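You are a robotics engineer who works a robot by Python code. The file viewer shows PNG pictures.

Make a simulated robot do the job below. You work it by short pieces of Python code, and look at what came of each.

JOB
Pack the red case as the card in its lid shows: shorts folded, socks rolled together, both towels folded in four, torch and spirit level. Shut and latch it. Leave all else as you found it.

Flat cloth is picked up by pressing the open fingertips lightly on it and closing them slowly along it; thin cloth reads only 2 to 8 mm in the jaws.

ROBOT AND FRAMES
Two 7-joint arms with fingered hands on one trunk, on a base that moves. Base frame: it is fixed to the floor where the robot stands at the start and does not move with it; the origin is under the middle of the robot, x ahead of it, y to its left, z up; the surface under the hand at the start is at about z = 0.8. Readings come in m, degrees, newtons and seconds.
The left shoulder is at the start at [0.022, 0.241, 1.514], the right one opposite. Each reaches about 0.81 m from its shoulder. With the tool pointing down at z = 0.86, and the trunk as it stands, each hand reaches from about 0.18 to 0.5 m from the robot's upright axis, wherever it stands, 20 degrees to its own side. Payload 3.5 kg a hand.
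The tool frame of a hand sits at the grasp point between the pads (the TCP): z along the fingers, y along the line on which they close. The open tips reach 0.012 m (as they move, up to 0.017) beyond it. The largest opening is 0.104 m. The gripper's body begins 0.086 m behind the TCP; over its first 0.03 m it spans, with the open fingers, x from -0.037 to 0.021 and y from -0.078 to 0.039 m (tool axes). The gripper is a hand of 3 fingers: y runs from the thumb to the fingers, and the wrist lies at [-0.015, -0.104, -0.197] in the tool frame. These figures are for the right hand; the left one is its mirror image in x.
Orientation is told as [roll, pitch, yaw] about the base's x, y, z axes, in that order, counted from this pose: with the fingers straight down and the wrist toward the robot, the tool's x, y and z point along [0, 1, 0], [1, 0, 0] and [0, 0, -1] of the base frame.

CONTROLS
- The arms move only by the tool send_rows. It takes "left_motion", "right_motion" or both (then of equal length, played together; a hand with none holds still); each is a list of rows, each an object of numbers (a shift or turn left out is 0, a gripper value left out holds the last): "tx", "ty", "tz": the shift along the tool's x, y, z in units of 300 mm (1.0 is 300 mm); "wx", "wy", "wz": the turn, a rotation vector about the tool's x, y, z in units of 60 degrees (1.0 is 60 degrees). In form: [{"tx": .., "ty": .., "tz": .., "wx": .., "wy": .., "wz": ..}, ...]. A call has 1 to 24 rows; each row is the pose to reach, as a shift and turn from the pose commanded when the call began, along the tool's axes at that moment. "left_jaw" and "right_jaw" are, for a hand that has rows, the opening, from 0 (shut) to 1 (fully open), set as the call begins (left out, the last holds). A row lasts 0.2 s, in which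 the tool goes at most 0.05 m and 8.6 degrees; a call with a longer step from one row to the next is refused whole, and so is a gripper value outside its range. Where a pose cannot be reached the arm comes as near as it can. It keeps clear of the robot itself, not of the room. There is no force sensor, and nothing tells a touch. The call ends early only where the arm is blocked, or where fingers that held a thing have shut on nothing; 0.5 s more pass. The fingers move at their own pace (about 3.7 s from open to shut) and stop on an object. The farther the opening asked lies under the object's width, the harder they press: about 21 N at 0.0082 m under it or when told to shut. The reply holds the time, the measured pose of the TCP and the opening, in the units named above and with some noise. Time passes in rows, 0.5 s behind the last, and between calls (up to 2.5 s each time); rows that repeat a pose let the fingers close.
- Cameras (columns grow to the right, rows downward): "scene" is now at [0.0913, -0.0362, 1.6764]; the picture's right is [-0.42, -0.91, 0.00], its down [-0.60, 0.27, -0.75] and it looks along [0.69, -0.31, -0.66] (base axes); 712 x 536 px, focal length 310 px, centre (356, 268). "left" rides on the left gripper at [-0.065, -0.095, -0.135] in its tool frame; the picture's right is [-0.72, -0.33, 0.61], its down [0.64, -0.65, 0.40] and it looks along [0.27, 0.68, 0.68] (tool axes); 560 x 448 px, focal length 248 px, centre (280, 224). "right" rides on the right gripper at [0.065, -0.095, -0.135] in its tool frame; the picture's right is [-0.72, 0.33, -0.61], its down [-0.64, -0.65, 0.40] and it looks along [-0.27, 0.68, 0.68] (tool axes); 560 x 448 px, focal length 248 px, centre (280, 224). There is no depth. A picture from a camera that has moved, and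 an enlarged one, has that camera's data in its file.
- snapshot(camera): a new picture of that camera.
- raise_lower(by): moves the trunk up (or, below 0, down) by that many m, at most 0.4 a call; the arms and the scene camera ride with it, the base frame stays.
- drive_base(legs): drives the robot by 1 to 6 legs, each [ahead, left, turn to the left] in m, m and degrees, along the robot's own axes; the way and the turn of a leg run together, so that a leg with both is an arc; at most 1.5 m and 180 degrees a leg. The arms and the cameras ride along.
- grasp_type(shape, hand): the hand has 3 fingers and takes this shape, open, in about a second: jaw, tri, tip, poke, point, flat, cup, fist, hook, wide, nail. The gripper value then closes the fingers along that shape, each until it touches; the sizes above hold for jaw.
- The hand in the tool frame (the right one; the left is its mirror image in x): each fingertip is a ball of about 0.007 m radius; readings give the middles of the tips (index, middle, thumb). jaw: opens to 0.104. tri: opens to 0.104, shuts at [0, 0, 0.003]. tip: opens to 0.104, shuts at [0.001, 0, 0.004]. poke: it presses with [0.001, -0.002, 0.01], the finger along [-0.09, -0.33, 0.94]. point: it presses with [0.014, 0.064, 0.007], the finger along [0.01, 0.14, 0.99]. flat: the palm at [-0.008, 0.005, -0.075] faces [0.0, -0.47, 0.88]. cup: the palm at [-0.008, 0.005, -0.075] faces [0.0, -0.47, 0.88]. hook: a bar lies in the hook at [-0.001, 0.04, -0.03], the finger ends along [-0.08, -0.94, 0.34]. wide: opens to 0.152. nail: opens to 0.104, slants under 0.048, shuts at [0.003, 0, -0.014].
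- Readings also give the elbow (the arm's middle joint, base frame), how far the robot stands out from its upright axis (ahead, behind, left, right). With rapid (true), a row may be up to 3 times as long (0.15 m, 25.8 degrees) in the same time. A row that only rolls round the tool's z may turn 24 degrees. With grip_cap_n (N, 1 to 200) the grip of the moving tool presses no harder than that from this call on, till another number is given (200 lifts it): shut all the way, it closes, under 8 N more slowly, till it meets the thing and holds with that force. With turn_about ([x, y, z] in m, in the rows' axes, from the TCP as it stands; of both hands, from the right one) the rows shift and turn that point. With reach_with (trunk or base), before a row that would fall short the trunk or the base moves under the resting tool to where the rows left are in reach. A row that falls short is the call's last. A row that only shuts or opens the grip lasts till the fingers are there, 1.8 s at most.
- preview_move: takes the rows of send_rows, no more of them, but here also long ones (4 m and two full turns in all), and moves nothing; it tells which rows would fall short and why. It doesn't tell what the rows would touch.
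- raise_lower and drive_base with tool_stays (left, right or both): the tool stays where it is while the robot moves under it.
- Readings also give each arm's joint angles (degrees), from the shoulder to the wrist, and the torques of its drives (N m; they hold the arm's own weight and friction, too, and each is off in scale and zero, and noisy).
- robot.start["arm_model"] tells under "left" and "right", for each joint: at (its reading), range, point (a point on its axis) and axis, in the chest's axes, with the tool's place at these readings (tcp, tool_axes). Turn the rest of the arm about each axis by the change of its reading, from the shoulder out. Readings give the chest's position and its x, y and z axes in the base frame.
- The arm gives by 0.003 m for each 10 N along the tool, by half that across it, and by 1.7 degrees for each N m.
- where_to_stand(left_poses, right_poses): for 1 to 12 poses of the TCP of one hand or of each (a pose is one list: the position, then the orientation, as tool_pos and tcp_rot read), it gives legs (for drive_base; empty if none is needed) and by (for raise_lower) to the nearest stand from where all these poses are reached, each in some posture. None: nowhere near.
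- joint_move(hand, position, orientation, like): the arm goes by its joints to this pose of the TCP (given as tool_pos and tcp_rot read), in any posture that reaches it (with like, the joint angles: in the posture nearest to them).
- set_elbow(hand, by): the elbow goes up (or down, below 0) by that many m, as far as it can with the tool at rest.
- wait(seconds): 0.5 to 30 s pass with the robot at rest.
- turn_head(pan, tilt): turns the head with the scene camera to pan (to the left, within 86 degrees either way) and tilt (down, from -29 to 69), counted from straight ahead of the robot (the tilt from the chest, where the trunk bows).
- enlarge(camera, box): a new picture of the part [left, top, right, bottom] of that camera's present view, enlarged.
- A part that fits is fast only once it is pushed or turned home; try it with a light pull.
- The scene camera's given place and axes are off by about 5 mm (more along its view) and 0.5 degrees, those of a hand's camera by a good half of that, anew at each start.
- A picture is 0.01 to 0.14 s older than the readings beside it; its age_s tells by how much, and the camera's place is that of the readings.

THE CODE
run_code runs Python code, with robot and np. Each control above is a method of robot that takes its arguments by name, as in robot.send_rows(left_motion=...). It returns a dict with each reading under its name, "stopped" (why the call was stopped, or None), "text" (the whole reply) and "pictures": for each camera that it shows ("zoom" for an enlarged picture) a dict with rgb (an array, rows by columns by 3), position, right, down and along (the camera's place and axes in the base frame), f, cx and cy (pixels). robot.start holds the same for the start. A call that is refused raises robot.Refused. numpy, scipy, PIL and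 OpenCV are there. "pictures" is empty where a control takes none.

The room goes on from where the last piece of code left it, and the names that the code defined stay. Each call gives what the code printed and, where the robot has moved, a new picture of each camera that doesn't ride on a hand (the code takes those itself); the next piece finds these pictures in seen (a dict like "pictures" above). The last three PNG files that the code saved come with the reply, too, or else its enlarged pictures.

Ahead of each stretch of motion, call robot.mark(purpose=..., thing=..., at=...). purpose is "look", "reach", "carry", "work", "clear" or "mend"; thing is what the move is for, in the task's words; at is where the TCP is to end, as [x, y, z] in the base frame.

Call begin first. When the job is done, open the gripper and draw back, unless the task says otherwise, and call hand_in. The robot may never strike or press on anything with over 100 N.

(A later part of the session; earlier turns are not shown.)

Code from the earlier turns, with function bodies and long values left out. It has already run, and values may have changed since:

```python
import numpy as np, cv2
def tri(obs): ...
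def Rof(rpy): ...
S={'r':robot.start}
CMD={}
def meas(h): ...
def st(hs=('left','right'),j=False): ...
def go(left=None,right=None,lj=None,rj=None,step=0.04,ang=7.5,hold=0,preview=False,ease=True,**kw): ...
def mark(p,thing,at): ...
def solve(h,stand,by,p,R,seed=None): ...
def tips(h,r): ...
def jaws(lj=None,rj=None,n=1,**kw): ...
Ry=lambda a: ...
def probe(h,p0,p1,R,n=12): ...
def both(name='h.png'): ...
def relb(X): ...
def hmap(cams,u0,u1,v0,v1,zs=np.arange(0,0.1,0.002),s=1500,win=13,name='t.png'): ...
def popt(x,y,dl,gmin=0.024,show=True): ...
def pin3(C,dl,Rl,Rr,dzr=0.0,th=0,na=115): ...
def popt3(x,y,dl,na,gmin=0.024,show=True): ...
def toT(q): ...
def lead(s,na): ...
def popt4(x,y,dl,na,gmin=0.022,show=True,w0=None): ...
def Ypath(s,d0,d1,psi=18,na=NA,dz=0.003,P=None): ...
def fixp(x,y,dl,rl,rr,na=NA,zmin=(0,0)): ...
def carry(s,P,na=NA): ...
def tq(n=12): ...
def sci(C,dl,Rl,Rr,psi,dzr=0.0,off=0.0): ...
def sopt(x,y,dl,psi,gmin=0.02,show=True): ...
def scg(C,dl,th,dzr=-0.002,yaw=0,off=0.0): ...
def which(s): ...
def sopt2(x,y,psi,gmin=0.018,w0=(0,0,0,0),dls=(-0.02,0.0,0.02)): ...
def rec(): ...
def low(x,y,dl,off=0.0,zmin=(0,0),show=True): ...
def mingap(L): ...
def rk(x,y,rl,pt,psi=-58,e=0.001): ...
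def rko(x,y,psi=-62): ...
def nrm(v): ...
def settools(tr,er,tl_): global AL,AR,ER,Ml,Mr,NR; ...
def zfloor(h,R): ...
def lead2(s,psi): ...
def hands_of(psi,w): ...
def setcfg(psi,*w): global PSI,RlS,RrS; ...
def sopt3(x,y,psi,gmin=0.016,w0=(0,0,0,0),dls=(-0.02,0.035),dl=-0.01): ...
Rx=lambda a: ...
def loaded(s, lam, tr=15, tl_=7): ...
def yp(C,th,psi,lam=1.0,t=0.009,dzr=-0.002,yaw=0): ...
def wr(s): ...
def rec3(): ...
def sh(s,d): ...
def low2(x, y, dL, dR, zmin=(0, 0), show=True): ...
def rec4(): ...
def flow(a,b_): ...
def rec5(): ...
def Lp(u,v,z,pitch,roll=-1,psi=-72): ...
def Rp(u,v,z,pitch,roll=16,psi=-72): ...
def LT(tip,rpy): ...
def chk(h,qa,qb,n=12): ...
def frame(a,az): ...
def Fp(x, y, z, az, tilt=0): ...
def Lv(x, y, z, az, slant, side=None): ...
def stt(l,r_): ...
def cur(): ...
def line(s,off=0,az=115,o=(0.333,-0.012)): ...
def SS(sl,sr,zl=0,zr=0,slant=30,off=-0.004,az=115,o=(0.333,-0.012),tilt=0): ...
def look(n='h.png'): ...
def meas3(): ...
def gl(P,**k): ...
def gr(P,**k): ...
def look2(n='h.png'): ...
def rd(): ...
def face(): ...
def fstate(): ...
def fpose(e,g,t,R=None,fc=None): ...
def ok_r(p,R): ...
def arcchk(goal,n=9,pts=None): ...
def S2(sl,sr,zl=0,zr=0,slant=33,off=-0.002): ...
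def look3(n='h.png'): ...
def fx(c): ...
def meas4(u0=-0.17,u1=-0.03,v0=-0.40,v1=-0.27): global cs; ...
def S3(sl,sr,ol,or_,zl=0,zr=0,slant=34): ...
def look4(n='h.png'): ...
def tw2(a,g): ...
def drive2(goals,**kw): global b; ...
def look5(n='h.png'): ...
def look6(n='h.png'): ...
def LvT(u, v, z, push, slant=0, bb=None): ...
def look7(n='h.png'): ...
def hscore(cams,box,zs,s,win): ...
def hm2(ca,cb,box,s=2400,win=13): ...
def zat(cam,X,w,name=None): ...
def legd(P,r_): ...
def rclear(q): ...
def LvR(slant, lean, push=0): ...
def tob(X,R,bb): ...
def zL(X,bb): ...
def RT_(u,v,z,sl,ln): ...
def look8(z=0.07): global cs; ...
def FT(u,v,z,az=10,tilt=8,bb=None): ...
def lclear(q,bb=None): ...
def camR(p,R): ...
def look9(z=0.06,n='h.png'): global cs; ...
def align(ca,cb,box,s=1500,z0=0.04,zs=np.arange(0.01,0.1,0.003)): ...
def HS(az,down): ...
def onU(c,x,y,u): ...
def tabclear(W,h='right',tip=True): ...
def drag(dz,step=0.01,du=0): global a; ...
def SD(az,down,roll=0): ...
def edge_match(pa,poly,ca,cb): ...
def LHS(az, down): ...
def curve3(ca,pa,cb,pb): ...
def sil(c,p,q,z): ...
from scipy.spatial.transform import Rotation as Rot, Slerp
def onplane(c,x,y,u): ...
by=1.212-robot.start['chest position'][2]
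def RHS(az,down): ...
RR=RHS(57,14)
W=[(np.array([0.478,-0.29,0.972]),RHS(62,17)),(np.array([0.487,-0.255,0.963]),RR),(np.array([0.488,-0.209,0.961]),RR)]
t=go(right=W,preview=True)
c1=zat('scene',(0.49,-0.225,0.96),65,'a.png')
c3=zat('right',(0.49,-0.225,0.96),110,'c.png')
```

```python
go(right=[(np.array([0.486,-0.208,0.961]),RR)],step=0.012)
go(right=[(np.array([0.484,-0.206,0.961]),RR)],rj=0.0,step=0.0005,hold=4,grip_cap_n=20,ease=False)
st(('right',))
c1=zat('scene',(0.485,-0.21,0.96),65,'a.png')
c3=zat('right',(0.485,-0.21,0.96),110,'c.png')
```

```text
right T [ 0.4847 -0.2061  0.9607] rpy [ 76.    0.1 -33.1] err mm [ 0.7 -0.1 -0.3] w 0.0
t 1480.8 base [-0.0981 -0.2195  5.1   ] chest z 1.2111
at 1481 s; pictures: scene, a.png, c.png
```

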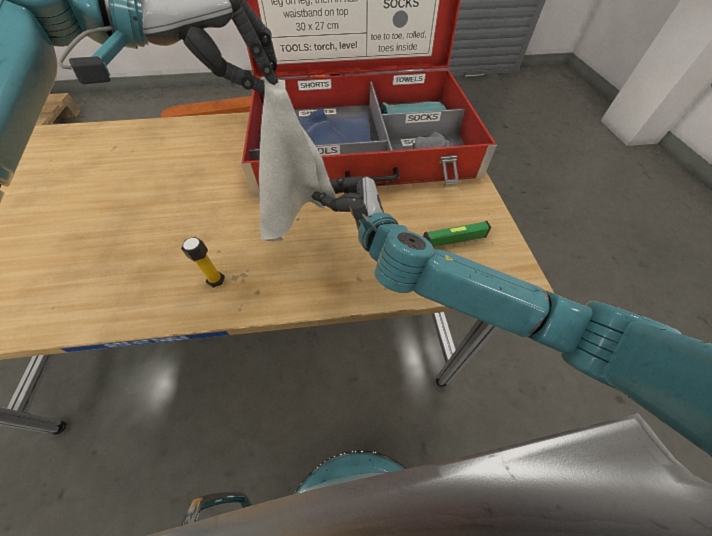

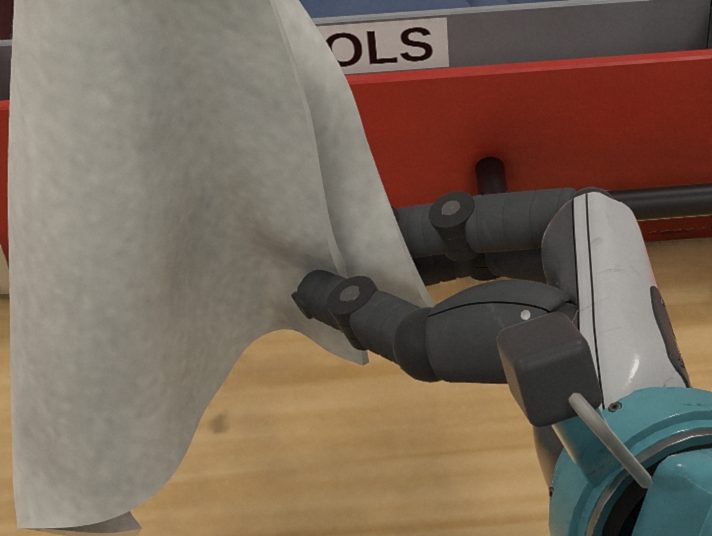

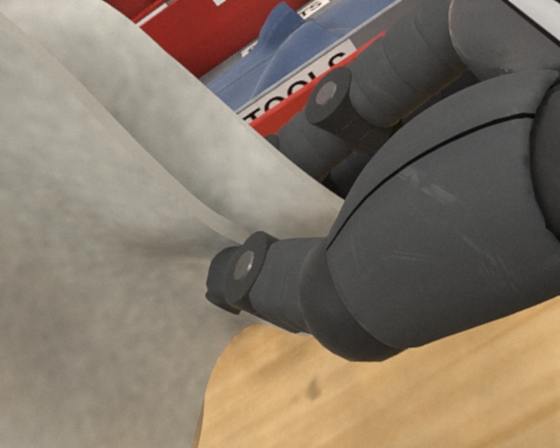

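```python
pr,Rr=CMD['right'];pl,Rl=CMD['left']
Rf=Rof([0,-12,0])
d0=(pr-pl);n0=np.linalg.norm(d0);d0=d0/n0;d1=np.array([0,-1.,0]);om=np.arccos(d0@d1)
sl=Slerp([0,1],Rot.from_matrix([Rl,Rf]));sr=Slerp([0,1],Rot.from_matrix([Rr,Rf]))
WL=[];WR=[]
for t in np.linspace(0,1,7)[1:]:
    d=(np.sin((1-t)*om)*d0+np.sin(t*om)*d1)/np.sin(om)
    p=pl+(np.array([0.50,-0.11,0.985])-pl)*np.array([t,t,t**1.2])
    q=p+d*(n0-0.008*max(np.sin(np.pi*t),0)**0.5+(0.203-n0)*t)
    WL.append((p,sl(t).as_matrix()));WR.append((q,sr(t).as_matrix()))
    print(np.round(p,3),np.round(q,3))
t=go(left=WL,right=WR,preview=True);print(t);assert 'every row' in t
mark('mend','white towel',(0.50,-0.313,0.985))
go(left=WL,right=WR,step=0.02,ang=5.5)
st(j=True)
c1=zat('scene',(0.50,-0.21,0.93),100,'a.png')
c2=zat('left',(0.50,-0.16,0.94),170,'b.png')
c3=zat('right',(0.50,-0.27,0.94),170,'c.png')
```

```text
[ 0.5   -0.143  1.131] [ 0.486 -0.236  0.962]
[ 0.5   -0.137  1.106] [ 0.488 -0.263  0.961]
[ 0.5   -0.13   1.078] [ 0.49  -0.284  0.963]
[ 0.5   -0.123  1.049] [ 0.493 -0.3    0.968]
[ 0.5   -0.117  1.017] [ 0.496 -0.309  0.976]
[ 0.5   -0.11   0.985] [ 0.5   -0.313  0.985]
every row is in reach
left T [ 0.5004 -0.1129  0.9853] rpy [  0.1 -12.1  -0.1] err mm [ 0.4 -2.9  0.3] w 0.0
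   q [71.5, 19.0, -65.7, 94.3, 23.8, -80.2, 58.8] tq [13.14, 1.63, 5.11, 1.06, -1.05, -0.47, -0.12] elbow [0.204  0.1273 1.092 ]
right T [ 0.5003 -0.3118  0.9844] rpy [ -0.  -11.9   0.2] err mm [ 0.3  1.2 -0.6] w 0.0
   q [80.2, 36.9, -78.4, 106.4, 30.5, -80.5, 74.8] tq [17.55, 4.23, 8.09, 0.96, -0.66, -0.55, -0.16] elbow [ 0.2486 -0.5846  1.138 ]
t 1484.8 base [-0.0981 -0.2195  5.1   ] chest z 1.2105
at 1485 s; pictures: scene, a.png, b.png, c.png
```

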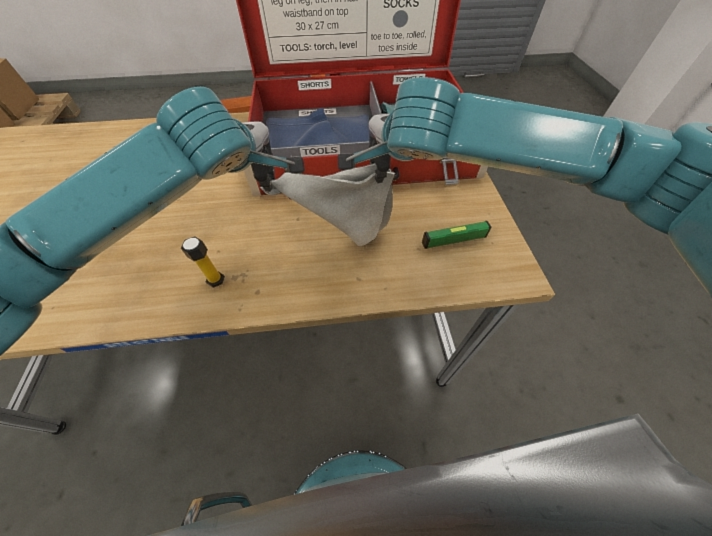

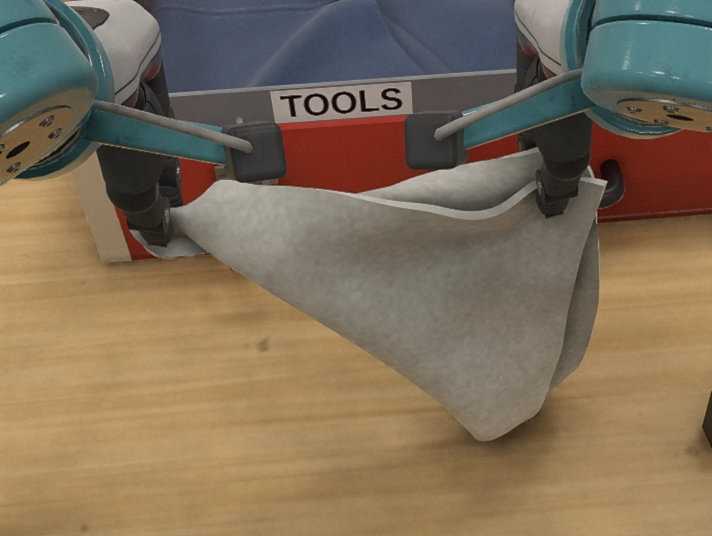

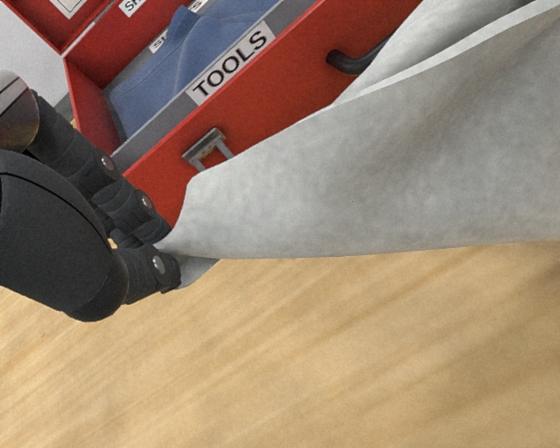

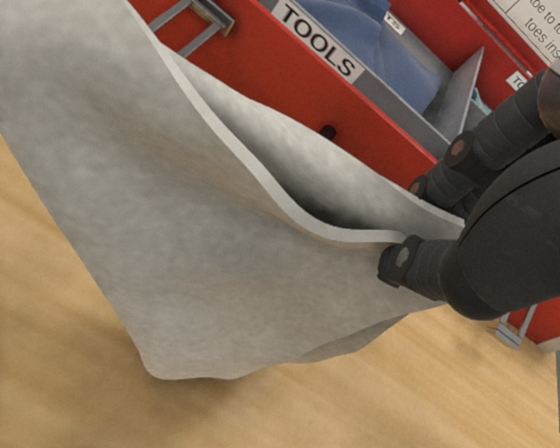

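```python
WLb=WL[-2::-1]+[(pl,Rl)];WRb=WR[-2::-1]+[(pr,Rr)]
t=go(left=WLb,right=WRb,preview=True);print(t);assert 'every row' in t
mark('mend','white towel corner',(0.485,-0.206,0.961))
go(left=WLb,right=WRb,step=0.024,ang=6.5)
RR2=RHS(72,14)
go(right=[(np.array([0.484,-0.209,0.961]),RR)],rj=0.04,step=0.0006,ease=False)
go(right=[(np.array([0.480,-0.255,0.967]),RHS(62,14)),(np.array([0.459,-0.268,0.978]),RR2)],step=0.015)
st(j=True)
c1=zat('scene',(0.49,-0.225,0.96),65,'a.png')
c3=zat('right',(0.49,-0.225,0.97),110,'c.png')
```

```text
every row is in reach
left T [ 0.5009 -0.151   1.1501] rpy [ -0.2 -34.9 -74.8] err mm [ 0.9 -1.   0.1] w 0.0
   q [81.0, 18.6, -45.1, 63.1, 108.7, -65.4, -49.4] tq [15.42, 0.44, 4.44, 2.86, 0.71, 0.57, 0.05] elbow [0.2204 0.1321 1.147 ]
right T [ 0.4596 -0.2681  0.978 ] rpy [ 76.1   0.2 -18.2] err mm [ 0.6 -0.1  0. ] w 0.0395
   q [39.1, 48.2, -57.0, 112.3, -13.2, -26.5, 149.6] tq [11.45, 4.56, 7.27, 4.56, -0.3, 0.18, -0.05] elbow [ 0.1348 -0.6458  1.031 ]
t 1492.2 base [-0.0981 -0.2195  5.1   ] chest z 1.2109
at 1492 s; pictures: scene, a.png, c.png
```

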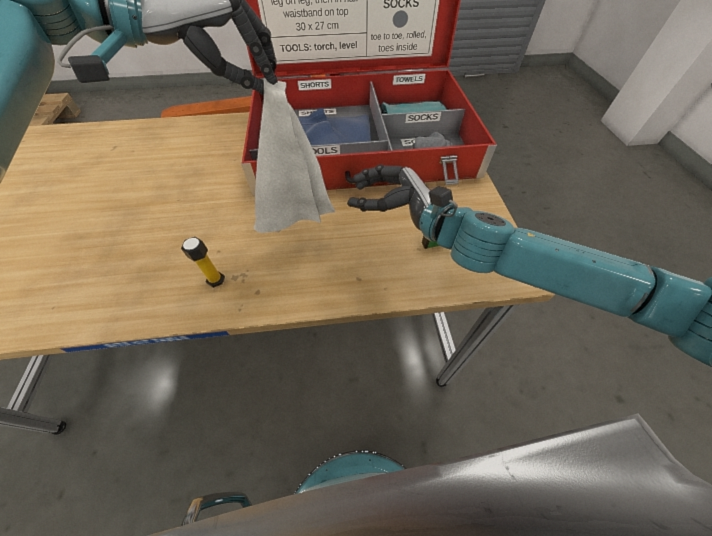

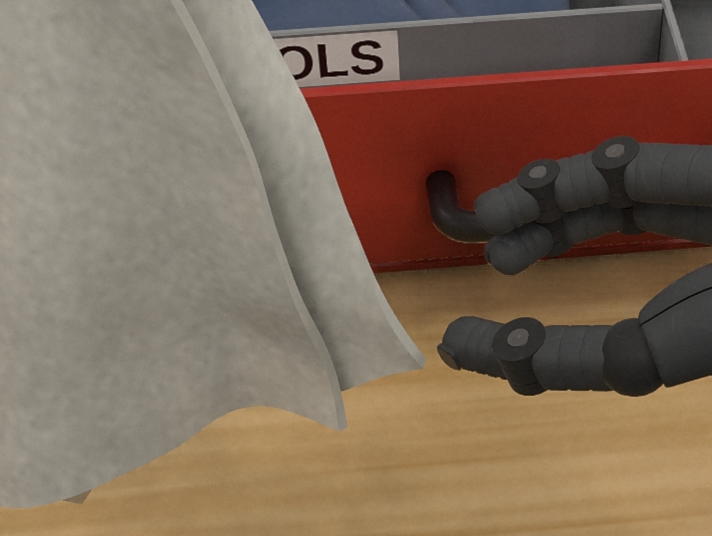

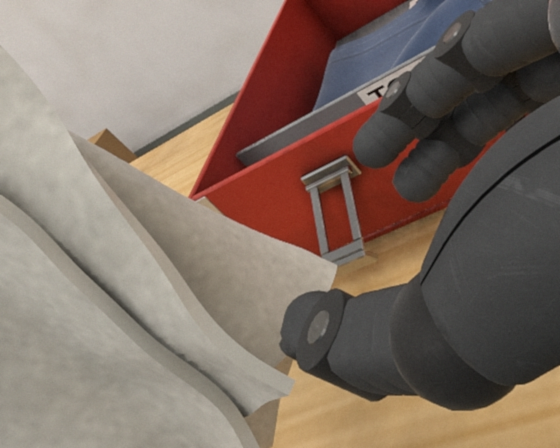

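```python
c1=zat('scene',(0.50,-0.18,0.96),100,'a.png')
c3=zat('right',(0.49,-0.18,0.96),200,'c.png')
c2=zat('left',(0.50,-0.16,1.1),130,'b.png')
```

```text
at 1495 s; pictures: a.png, c.png, b.png
```

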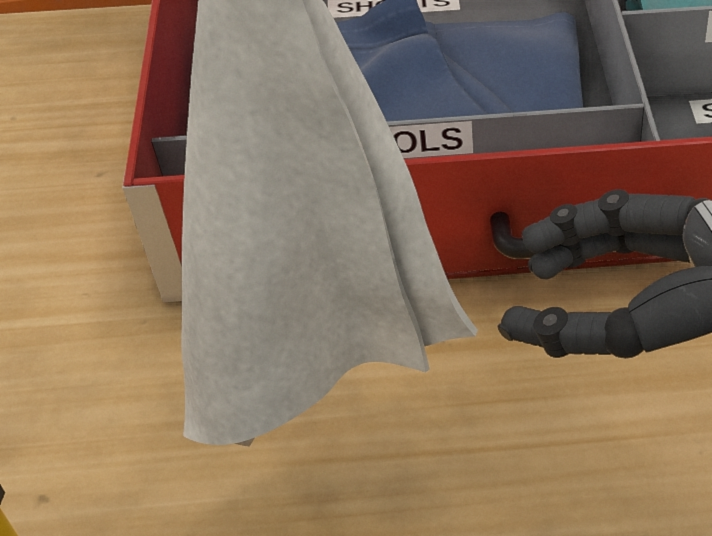

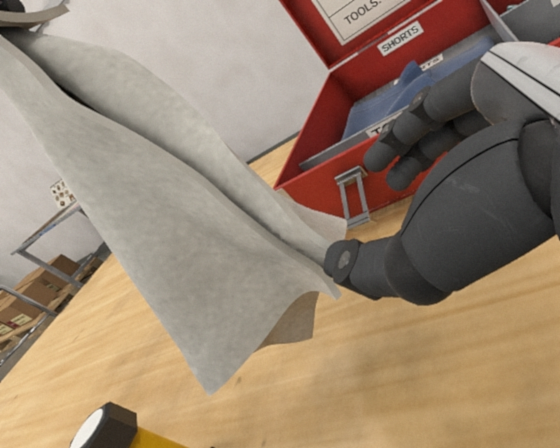

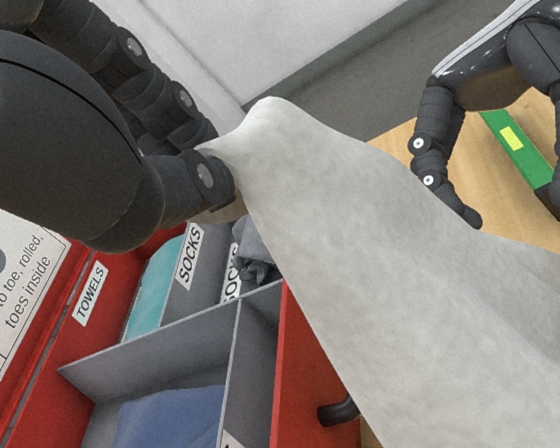

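```python
P=meas('left')[0]
for n,a,b in [('near',(428,370),(338,298)),('low',(250,445),(313,337)),('tip',(185,437),(210,393))]:
    X,e=tri([(c1,*a),(c3,*b)]);print(n,X,e,np.linalg.norm(X-P))
c4=zat('scene',(0.48,-0.21,0.96),60,'a.png')
c5=zat('right',(0.48,-0.21,0.96),100,'c.png')
c6=zat('right',P,50,'b.png')
```

```text
near [ 0.4557 -0.212   0.9292] [array([-0.1, -0.5]), array([0.2, 0.4])] 0.23358713699013267
low [ 0.5022 -0.0982  0.8321] [array([-0.5, -1.5]), array([0.4, 1. ])] 0.32232301495147175
tip [ 0.4384 -0.0842  0.9067] [array([2.3, 6.8]), array([-1.7, -5.6])] 0.2600415073206112
at 1497 s; pictures: a.png, c.png, b.png
```

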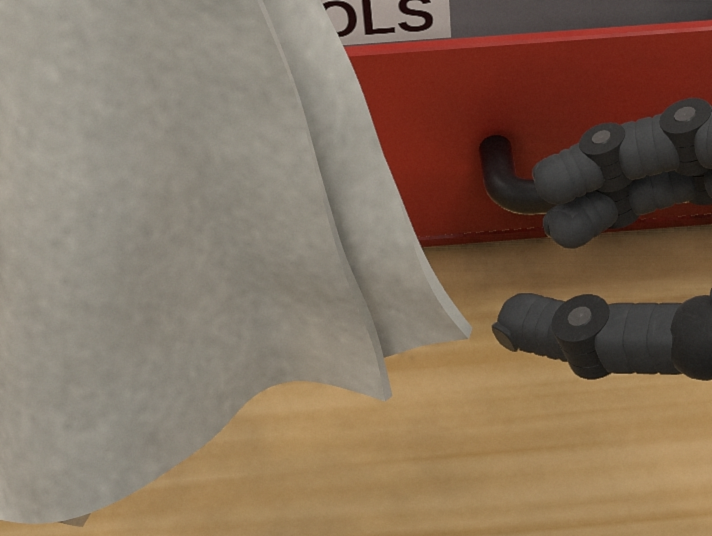

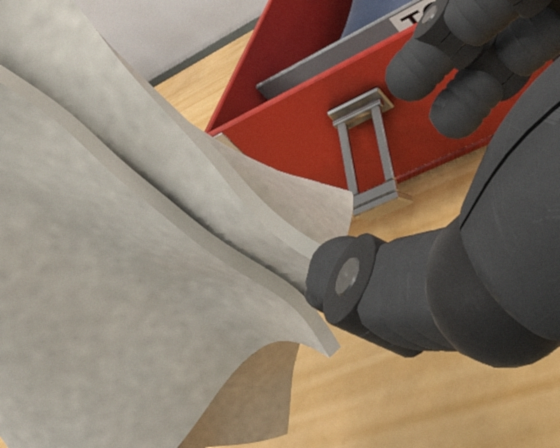

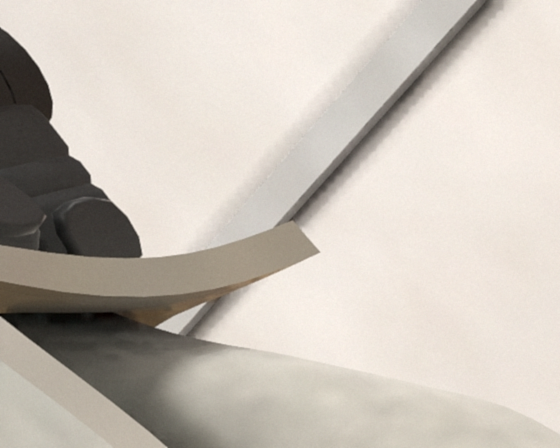

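```python
print('near',tri([(c4,390,400),(c5,335,352)]))
print('hem near');curve3(c4,[(385,360),(365,310),(345,260),(325,195),(305,115),(285,55)],c5,[(335,352),(315,322),(290,298),(230,255),(160,198),(80,125),(0,72)])
print('low near');curve3(c4,[(360,394),(320,383),(280,383),(240,410),(200,455)],c5,[(335,354),(310,345),(280,342),(250,355),(220,395),(180,447)])
print('hem far');curve3(c4,[(455,315),(430,275),(410,230),(385,165),(365,105),(345,50)],c5,[(345,270),(310,245),(270,215),(230,175),(190,130),(140,80),(100,35)])
print('index',tri([(c4,556,183),(c5,413,72)]),'middle',tri([(c4,570,222),(c5,458,110)]))
print(tips('right',S['r']))
```

```text
near (array([ 0.4518, -0.2164,  0.9332]), [array([-0.5, -2.4]), array([1.1, 2.6])])
hem near
(385, 360) [ 0.4558 -0.2162  0.9452] [312. 319.] 0.0
(365, 310) [ 0.4592 -0.2117  0.9628] [262. 278.] 0.2
(345, 260) [ 0.4614 -0.2075  0.9803] [210. 238.] 0.2
(325, 195) [ 0.464  -0.2041  1.002 ] [146. 185.] 0.6
(305, 115) [ 0.467  -0.2012  1.0265] [ 72. 120.] 0.6
(285, 55) [ 0.4665 -0.1982  1.0459] [ 0. 72.] 0.2
low near
(360, 394) [ 0.4579 -0.2074  0.9298] [322. 349.] 0.0
(320, 383) [ 0.4447 -0.1964  0.9487] [239. 369.] 0.0
(280, 383) [ 0.4651 -0.1828  0.9301] [265. 348.] 0.0
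(240, 410) [ 0.4915 -0.1656  0.8933] [312. 346.] 0.1
(200, 455) [ 0.4399 -0.1575  0.9291] [180. 447.] 9.3
hem far
(455, 315) [ 0.4544 -0.2381  0.9624] [336. 263.] 0.2
(430, 275) [ 0.4587 -0.2317  0.9747] [290. 230.] 0.2
(410, 230) [ 0.4629 -0.227   0.9883] [246. 191.] 0.2
(385, 165) [ 0.4705 -0.2215  1.0056] [193. 134.] 0.4
(365, 105) [ 0.4756 -0.2175  1.0221] [144.  84.] 0.0
(345, 50) [ 0.4815 -0.2136  1.0357] [104.  40.] 0.0
index (array([ 0.4878, -0.2721,  0.9822]), [array([ 0.8, -3.5]), array([0.6, 3.9])]) middle (array([ 0.4874, -0.2762,  0.9664]), [array([ 0.1, -0.6]), array([0.2, 0.7])])
[[ 0.4861 -0.2711  0.9832]
 [ 0.4852 -0.2754  0.9664]
 [ 0.4337 -0.2561  0.978 ]]
at 1497 s; pictures: none, as the robot has not moved
```

```python
RR=RHS(56,12);e=np.array([0.574,0.819,0]);n=np.array([0.819,-0.574,0])
H=np.array([0.4615,-0.2075,0.982])
def tp(a,b,dz=0): return (H+a*e+b*n-0.0235*n-0.004*e+np.array([0,0,dz]),RR)
W=[(np.array([0.425,-0.262,0.98]),RHS(63,13)),tp(-0.045,-0.003),tp(-0.012,-0.001)]
t=go(right=W+[tp(-0.011,0.015),tp(0.02,0.014)],preview=True);print(t);assert 'every row' in t
go(right=W,rj=0.032,step=0.012)
st(('right',))
c4=zat('scene',(0.465,-0.21,0.97),50,'a.png')
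c5=zat('right',(0.465,-0.21,0.97),100,'c.png')
```

```text
every row is in reach
right T [ 0.4326 -0.207   0.9816] rpy [ 78.1   0.  -34. ] err mm [ 0.4 -0.5 -0.4] w 0.0321
t 1499.9 base [-0.0981 -0.2195  5.1   ] chest z 1.2113
at 1500 s; pictures: scene, a.png, c.png
```

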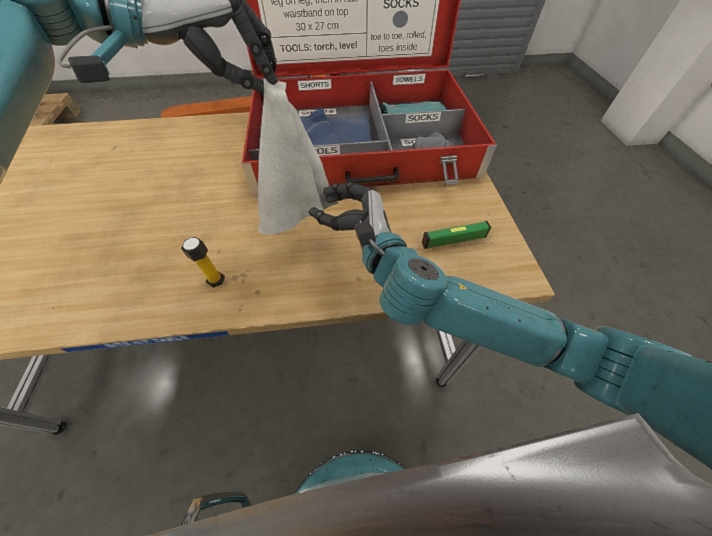

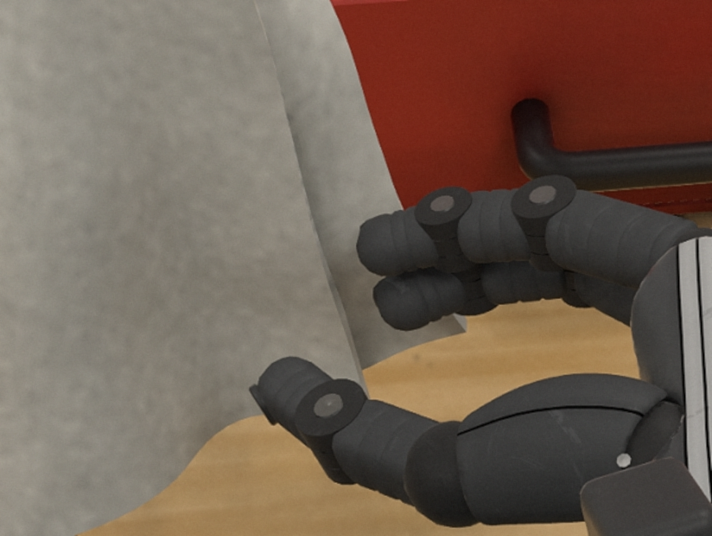

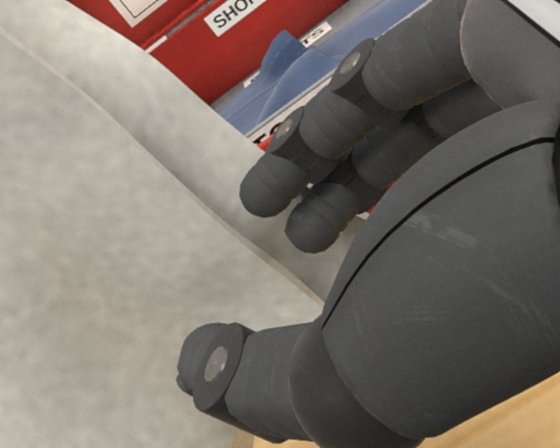

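```python
c4=zat('scene',(0.465,-0.21,0.97),50,'a.png')
c5=zat('right',(0.465,-0.21,0.97),100,'c.png')
print('index',tri([(c4,384,247),(c5,266,192)]),'middle',tri([(c4,402,303),(c5,311,228)]))
print(tips('right',S['r']))
```

```text
index (array([ 0.4527, -0.2158,  0.9875]), [array([-0.5,  0.5]), array([ 0.2, -0.6])]) middle (array([ 0.4497, -0.219 ,  0.9726]), [array([ 0.3, -0.4]), array([-0.1,  0.4])])
[[ 0.4547 -0.2156  0.9874]
 [ 0.4524 -0.2186  0.9698]
 [ 0.4138 -0.1911  0.9814]]
at 1501 s; pictures: a.png, c.png
```

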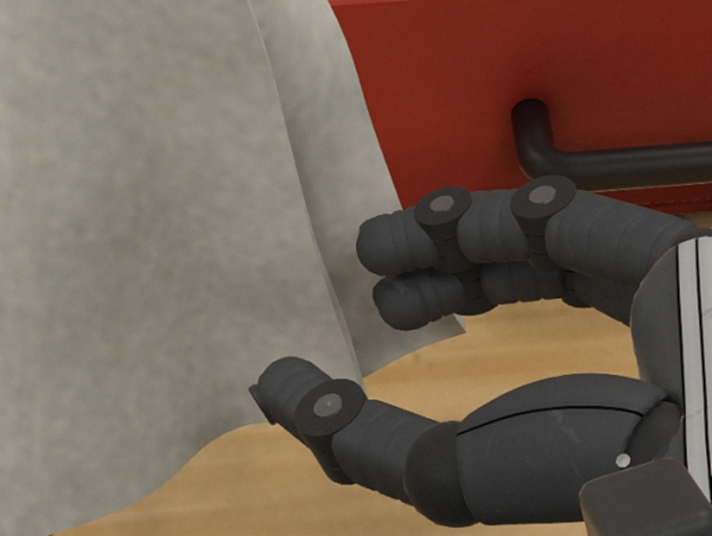

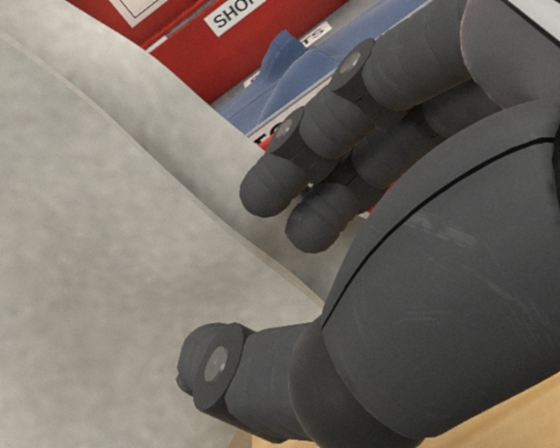

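```python
o=curve3(c4,[(358,370),(342,320),(320,262),(297,185),(275,95)],c5,[(350,335),(322,305),(270,260),(220,220),(160,170),(100,112),(30,55)])
for _,X,_2 in o: print(np.round([(X-H)@e,(X-H)@n,X[2]],4))
o=curve3(c4,[(400,205),(380,150),(362,95),(345,40)],c5,[(330,215),(245,140),(205,103),(165,70),(130,42),(80,0)])
for _,X,_2 in o: print(np.round([(X-H)@e,(X-H)@n,X[2]],4))
X=tri([(c4,466,333),(c5,360,215)]);print(X)
```

```text
(358, 370) [ 0.4536 -0.2063  0.9479] [321. 304.] 0.4
(342, 320) [ 0.456  -0.2038  0.9628] [282. 271.] 0.2
(320, 262) [ 0.4611 -0.2     0.9771] [239. 235.] 0.2
(297, 185) [ 0.4606 -0.1971  1.0012] [175. 182.] 0.0
(275, 95) [ 0.4627 -0.1949  1.025 ] [107. 119.] 0.0
[-0.0035 -0.0072  0.9479]
[-0.0001 -0.0066  0.9628]
[ 0.0059 -0.0046  0.9771]
[ 0.008  -0.0067  1.0012]
[ 0.0109 -0.0063  1.025 ]
(400, 205) [ 0.4529 -0.2206  0.9995] [253. 147.] 0.0
(380, 150) [ 0.4636 -0.2171  1.007 ] [221. 118.] 0.0
(362, 95) [ 0.4673 -0.2143  1.0198] [181.  83.] 0.0
(345, 40) [ 0.4651 -0.2118  1.0363] [130.  42.] 0.0
[-0.0157  0.0005  0.9995]
[-0.0067  0.0073  1.007 ]
[-0.0022  0.0087  1.0198]
[-0.0015  0.0054  1.0363]
(array([ 0.4293, -0.2335,  0.9805]), [array([ 1.1, -1. ]), array([-0.5,  1.5])])
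at 1501 s; pictures: none, as the robot has not moved
```

```python
W=[tp(-0.008,0.009),tp(0.008,0.009,-0.002),tp(0.019,0.008,-0.010),tp(0.018,0.007,-0.029)]
go(right=W,step=0.007)
st(('right',))
c4=zat('scene',(0.465,-0.205,0.96),50,'a.png')
c5=zat('right',(0.465,-0.205,0.955),100,'c.png')
```

```text
right T [ 0.4571 -0.1863  0.9529] rpy [ 78.2   0.  -33.9] err mm [ 1.1  0.3 -0.1] w 0.0321
t 1502.9 base [-0.0981 -0.2195  5.1   ] chest z 1.2104
at 1503 s; pictures: scene, a.png, c.png
```

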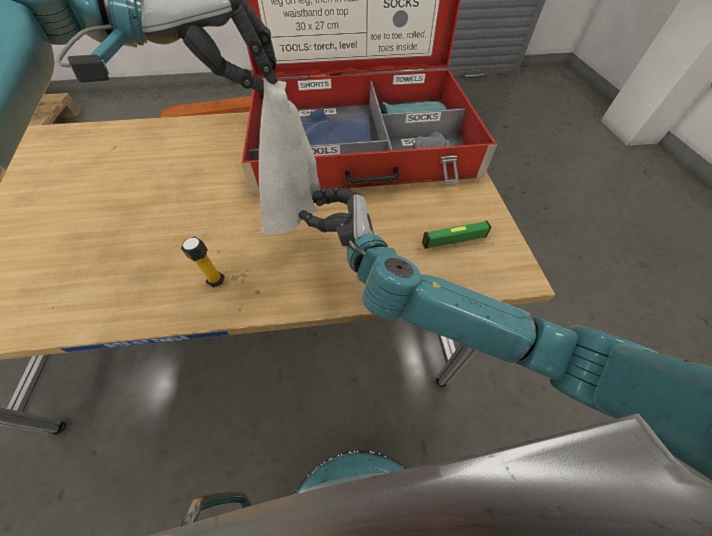

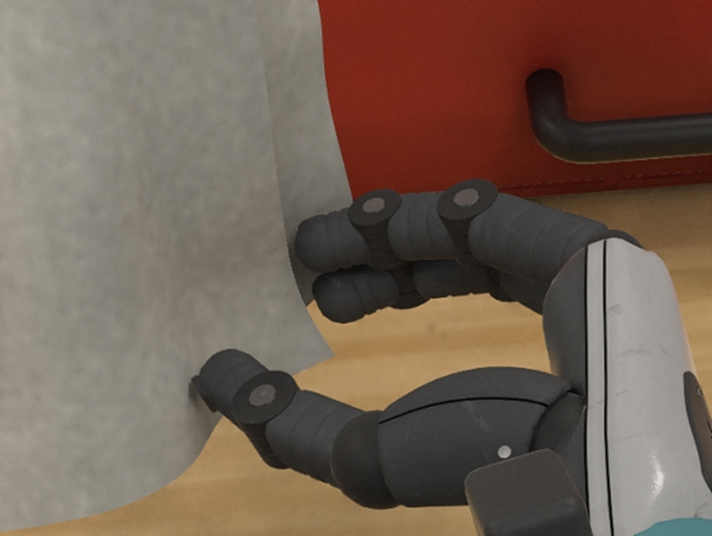

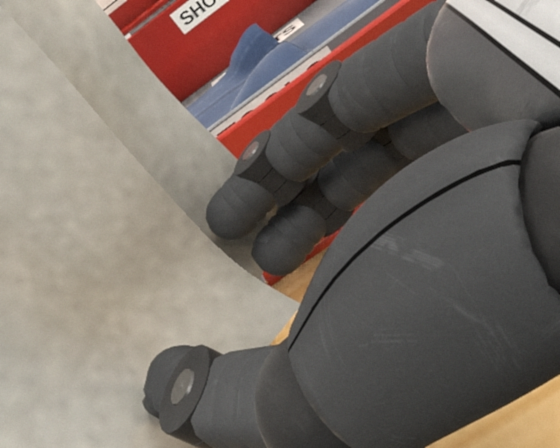

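```python
c4=zat('scene',(0.465,-0.195,0.955),40,'a.png')
c5=zat('right',(0.465,-0.195,0.95),80,'c.png')
print(tips('right',S['r']))
```

```text
[[ 0.4792 -0.1948  0.9587]
 [ 0.477  -0.1978  0.9411]
 [ 0.4383 -0.1703  0.9527]]
at 1503 s; pictures: a.png, c.png
```

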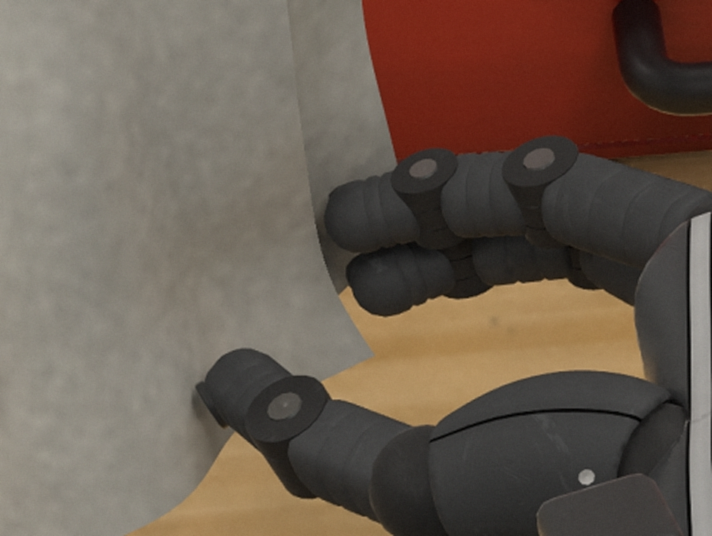

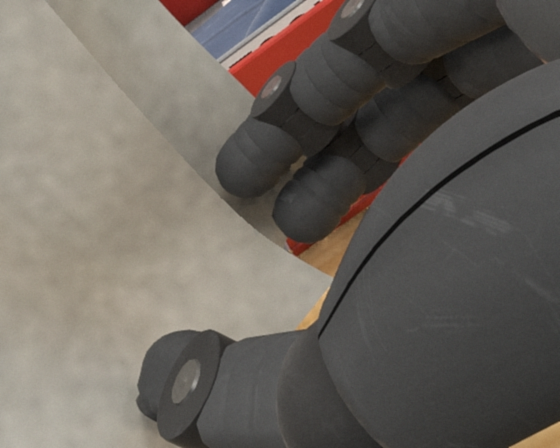

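```python
o=curve3(c4,[(373,354),(350,320),(330,275),(314,220),(303,150),(293,70)],c5,[(370,298),(335,278),(290,252),(240,217),(190,168),(130,100),(50,5)])
for _,X,_2 in o: print(np.round([(X-H)@e,(X-H)@n,X[2]],4))
for nm,a,b in [('index',(358,217),(247,168)),('middle',(380,282),(303,213))]:
    X,er=tri([(c4,*a),(c5,*b)]);print(nm,X,np.round([(X-H)@e,(X-H)@n],4),er)
for X in tips('right',S['r']): print(np.round([(X-H)@e,(X-H)@n,X[2]],4))
```

```text
(373, 354) [ 0.4705 -0.1952  0.9274] [338. 280.] 0.2
(350, 320) [ 0.4766 -0.1911  0.9318] [306. 261.] 0.0
(330, 275) [ 0.4733 -0.1886  0.9477] [257. 229.] 0.0
(314, 220) [ 0.4732 -0.1872  0.9626] [207. 185.] 0.0
(303, 150) [ 0.4723 -0.1873  0.9812] [149. 122.] 0.4
(293, 70) [ 0.473  -0.1877  0.9997] [87. 49.] 0.0
[0.0152 0.0003 0.9274]
[0.0221 0.0029 0.9318]
[ 0.0222 -0.0011  0.9477]
[ 0.0234 -0.0021  0.9626]
[ 0.0228 -0.0027  0.9812]
[ 0.0228 -0.0019  0.9997]
index [ 0.4768 -0.1953  0.959 ] [0.0188 0.0055] [array([-2.1,  1.6]), array([ 1. , -2.4])]
middle [ 0.4736 -0.1984  0.9443] [0.0144 0.0047] [array([-0.7,  0.7]), array([ 0.3, -0.9])]
[0.0205 0.0072 0.9587]
[0.0169 0.0071 0.9411]
[ 0.0171 -0.0403  0.9527]
at 1503 s; pictures: none, as the robot has not moved
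```

```python
W=[tp(-0.01,0.004,-0.022),tp(-0.05,0.012,-0.012),tp(-0.062,0.034,-0.008)]
go(right=W,step=0.012)
st(('right',))
c4=zat('scene',(0.46,-0.225,0.965),50,'a.png')
c5=zat('right',(0.46,-0.225,0.965),90,'c.png')
```

```text
right T [ 0.4329 -0.2677  0.9735] rpy [ 78.1   0.  -33.9] err mm [ 0.7 -0.1 -0.5] w 0.0321
t 1505.5 base [-0.0981 -0.2195  5.1   ] chest z 1.211
at 1506 s; pictures: scene, a.png, c.png
```

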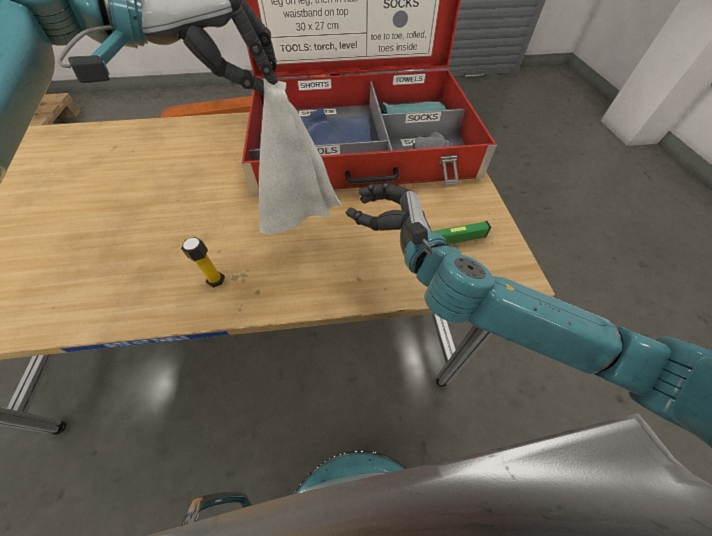

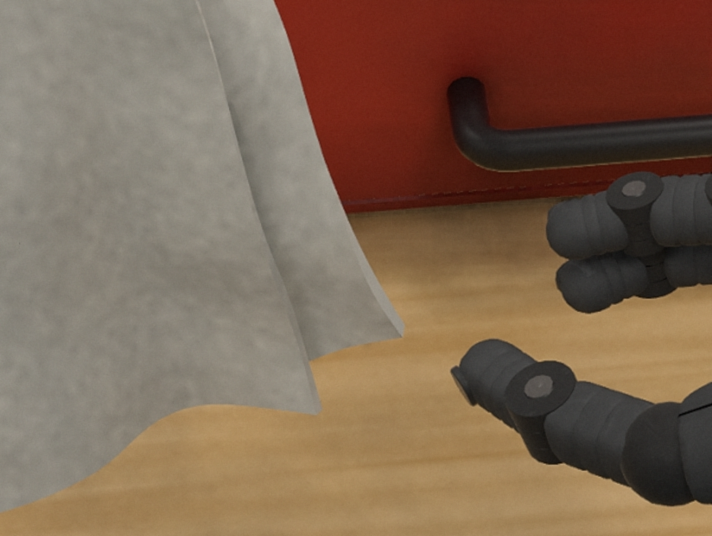

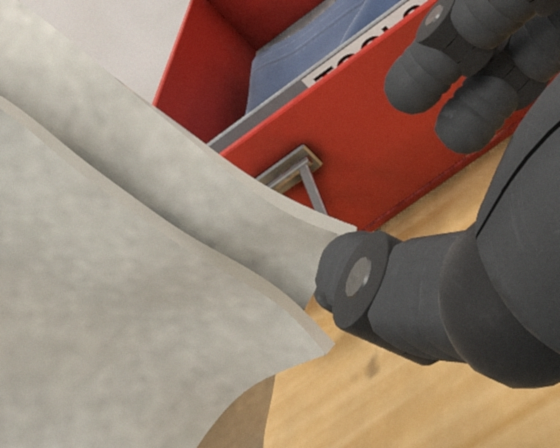

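```python
c4=zat('scene',(0.46,-0.22,0.965),50,'a.png')
c5=zat('right',(0.46,-0.22,0.965),90,'c.png')
```

```text
at 1506 s; pictures: a.png, c.png
```

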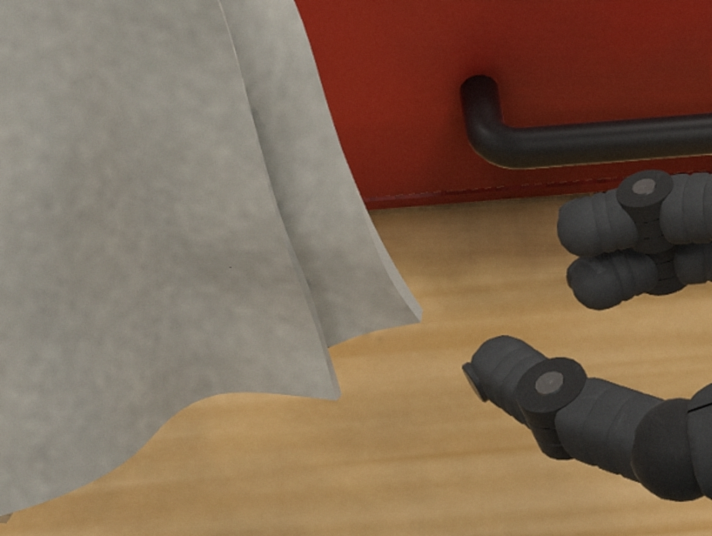

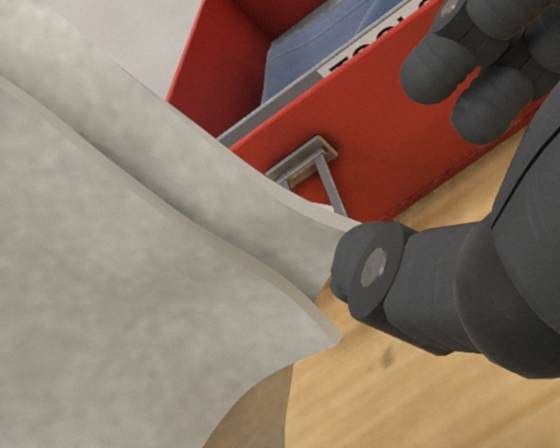

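```python
print('near',tri([(c4,339,399),(c5,341,340)]))
print('hem near');curve3(c4,[(328,350),(308,290),(285,230),(262,160),(240,80)],c5,[(341,340),(315,310),(285,285),(240,255),(180,215),(110,160),(0,80)])
print('low near');curve3(c4,[(300,396),(260,393),(220,394),(185,410)],c5,[(341,340),(310,355),(285,367),(255,385),(230,410),(200,447)])
print('hem far');curve3(c4,[(421,321),(405,290),(385,250),(365,200),(345,155),(325,95)],c5,[(380,232),(355,222),(320,210),(275,183),(220,142),(165,100),(110,58),(40,3)])
print('low far');curve3(c4,[(390,326),(360,335),(332,347)],c5,[(378,235),(350,258),(330,280),(314,303)])
print(tips('right',S['r']))
```

```text
near (array([ 0.4492, -0.2126,  0.9325]), [array([ 0.2, -1.6]), array([0.5, 1.6])])
hem near
(328, 350) [ 0.4548 -0.211   0.944 ] [308. 304.] 0.0
(308, 290) [ 0.4579 -0.2076  0.9619] [253. 264.] 0.1
(285, 230) [ 0.4605 -0.2037  0.9794] [195. 225.] 0.2
(262, 160) [ 0.4641 -0.2002  0.9981] [133. 178.] 0.2
(240, 80) [ 0.4662 -0.1975  1.0195] [ 60. 123.] 0.4
low near
(300, 396) [ 0.4395 -0.2031  0.9438] [283. 368.] 0.0
(260, 393) [ 0.4503 -0.1925  0.9352] [275. 373.] 0.0
(220, 394) [ 0.4536 -0.182   0.9326] [252. 388.] 0.0
(185, 410) [ 0.4473 -0.1731  0.9343] [220. 422.] 0.2
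hem far
(421, 321) [ 0.4629 -0.2355  0.9441] [380. 232.] 1.8
(405, 290) [ 0.461  -0.2318  0.9566] [340. 217.] 0.0
(385, 250) [ 0.4611 -0.2276  0.9701] [293. 194.] 0.0
(365, 200) [ 0.4644 -0.2237  0.9834] [247. 162.] 0.4
(345, 155) [ 0.4693 -0.2199  0.9935] [210. 134.] 0.2
(325, 95) [ 0.4726 -0.2165  1.0088] [158.  95.] 0.0
low far
(390, 326) [ 0.4618 -0.2273  0.9439] [357. 253.] 0.0
(360, 335) [ 0.4601 -0.2194  0.9433] [335. 274.] 0.0
(332, 347) [ 0.4584 -0.212   0.9415] [318. 298.] 0.0
[[ 0.455  -0.2762  0.9793]
 [ 0.4528 -0.2792  0.9617]
 [ 0.4141 -0.2517  0.9733]]
at 1506 s; pictures: none, as the robot has not moved
```

```python
RR=RHS(84,16)
W=[(np.array([0.457,-0.262,0.969]),RHS(76,15)),(np.array([0.461,-0.240,0.965]),RR),(np.array([0.461,-0.2195,0.963]),RR)]
t=go(right=W,preview=True);print(t);assert 'every row' in t
mark('mend','white towel corner',(0.461,-0.2195,0.963))
go(right=W,step=0.01,ang=5)
jaws(rj=0.0,n=1,grip_cap_n=22)
st(('right',),j=True)
c4=zat('scene',(0.46,-0.22,0.965),50,'a.png')
c5=zat('right',(0.46,-0.22,0.965),90,'c.png')
```

```text
every row is in reach
right T [ 0.4616 -0.22    0.9626] rpy [73.9 -0.1 -6.2] err mm [ 0.6 -0.5 -0.4] w 0.0
   q [49.7, 43.8, -66.8, 102.2, -1.1, -14.7, 138.8] tq [13.35, 3.21, 7.36, 4.05, -0.13, 0.32, 0.0] elbow [ 0.1711 -0.6237  1.043 ]
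t 1511.0 base [-0.0981 -0.2195  5.1   ] chest z 1.211
at 1511 s; pictures: scene, a.png, c.png
```

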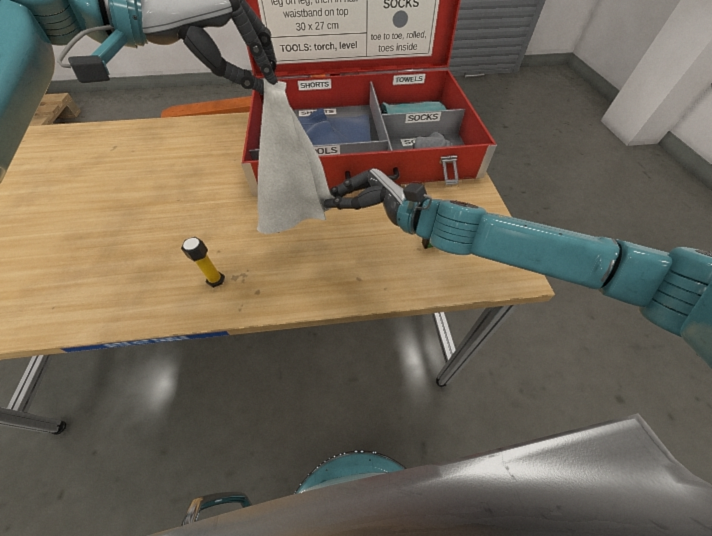

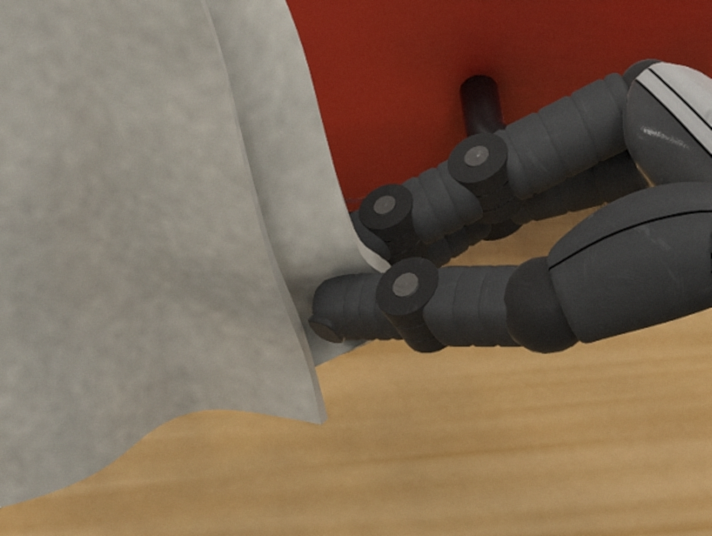

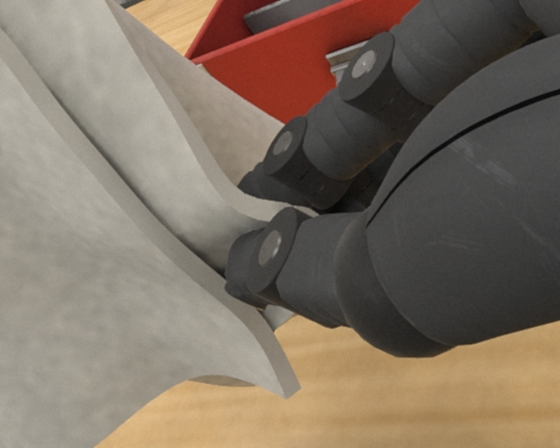

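```python
def opq(v,z,uL=0.377,uR=0.587,tL=-8,tR=-24,lean=0,yl=-85,yr=85):
    RL_=Rx(lean)@Ry(tL)@Rof([0,0,yl]);RR_=Rx(lean)@Ry(tR)@Rof([0,0,yr])
    return (np.array([uL,v,z]),RL_),(np.array([uR,v,z]),RR_)
print(opq(-0.3,1.0,lean=10))
for stand in [(-0.098,-0.2195,5.1),(-0.05,-0.23,8),(-0.03,-0.25,8)]:
    print(stand)
    for v,z in [(-0.34,1.085),(-0.167,0.922),(-0.31,0.823)]:
        a,b=opq(v,z)
        print('  L',solve('left',stand,by,a[0],a[1],seed=S['r']['left_joint angles']),'R',solve('right',stand,by,b[0],b[1],seed=[82,41,-105,90,96,-30,-29]))
```

```text
((array([ 0.377, -0.3  ,  1.   ]), array([[ 0.9865,  0.0863,  0.1392],
       [ 0.0618, -0.9832,  0.172 ],
       [ 0.1517, -0.161 , -0.9752]])), (array([ 0.587, -0.3  ,  1.   ]), array([[-0.9101,  0.0796,  0.4067],
       [ 0.1562,  0.9749,  0.1586],
       [-0.3839,  0.2079, -0.8997]])))
(-0.098, -0.2195, 5.1)
  L (array([ 94.7669,  -2.5047, -72.8681,  75.8674,  85.3684, -67.7573, -15.737 ]), np.float64(0.4932146468745945)) R (array([102.6308,  33.2459, -88.8414,  60.6819, 113.5139, -56.026 , -66.0128]), np.float64(0.5298835955007309))
  L (array([ 69.4115,  26.7353, -70.1184,  95.9043,  77.9605, -61.8297, -31.8227]), np.float64(0.43164364147425494)) R (array([ 85.9676,   4.8287, -90.2023,  38.5018, 105.1016, -39.3909, -65.1955]), np.float64(0.5669347295053608))
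  L (array([ 64.693 ,   1.3085, -80.3474,  69.6148,  67.7581, -49.1813, -30.4931]), np.float64(0.5097071139541847)) R (array([ 73.7786,  19.5429, -83.8211,  39.1008, 115.0843, -38.443 , -90.6866]), np.float64(0.5661884308327897))
(-0.05, -0.23, 8)
  L (array([ 94.1986,  -1.4481, -73.386 ,  87.5769,  82.8852, -68.2636,  -7.374 ]), np.float64(0.45902915285948065)) R (array([106.4556,  46.133 , -93.7765,  83.7402, 107.7146, -50.1755, -51.3844]), np.float64(0.47070875888210556))
  L (array([ 67.6876,  28.953 , -71.401 , 105.9002,  74.7736, -62.1948, -26.3848]), np.float64(0.3959674148878071)) R (array([  91.4599,   18.1983, -102.2048,   67.764 ,   90.4793,  -30.2769,  -35.1199]), np.float64(0.5140731531870874))
  L (array([ 62.732 ,   3.9522, -83.3532,  81.6416,  61.1004, -50.4752, -21.5494]), np.float64(0.4772560221478903)) R (array([ 76.4216,  35.1638, -95.6281,  68.7882, 102.7239, -25.5952, -65.524 ]), np.float64(0.5115835560397103))
(-0.03, -0.25, 8)
  L (array([ 93.5532,   3.0143, -73.0111,  95.919 ,  82.0837, -69.1145,  -3.2899]), np.float64(0.4316816478395528)) R (array([108.0577,  46.272 , -95.5467,  89.776 , 104.1333, -48.0487, -44.1968]), np.float64(0.4519645792230342))
  L (array([ 65.6976,  33.8462, -70.2338, 111.8135,  74.4613, -62.5286, -25.6002]), np.float64(0.3732981054861009)) R (array([  93.7751,   16.6024, -106.1638,   71.8822,   84.6751,  -28.292 ,  -24.4541]), np.float64(0.5038813868477747))
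  L (array([ 60.7788,   8.983 , -82.8937,  89.7575,  57.8256, -52.0635, -18.4544]), np.float64(0.4523434453852591)) R (array([  79.1682,   35.1755, -101.2939,   75.044 ,   93.6921,  -21.5584,  -52.002 ]), np.float64(0.49560365211947094))
at 1511 s; pictures: none, as the robot has not moved
```

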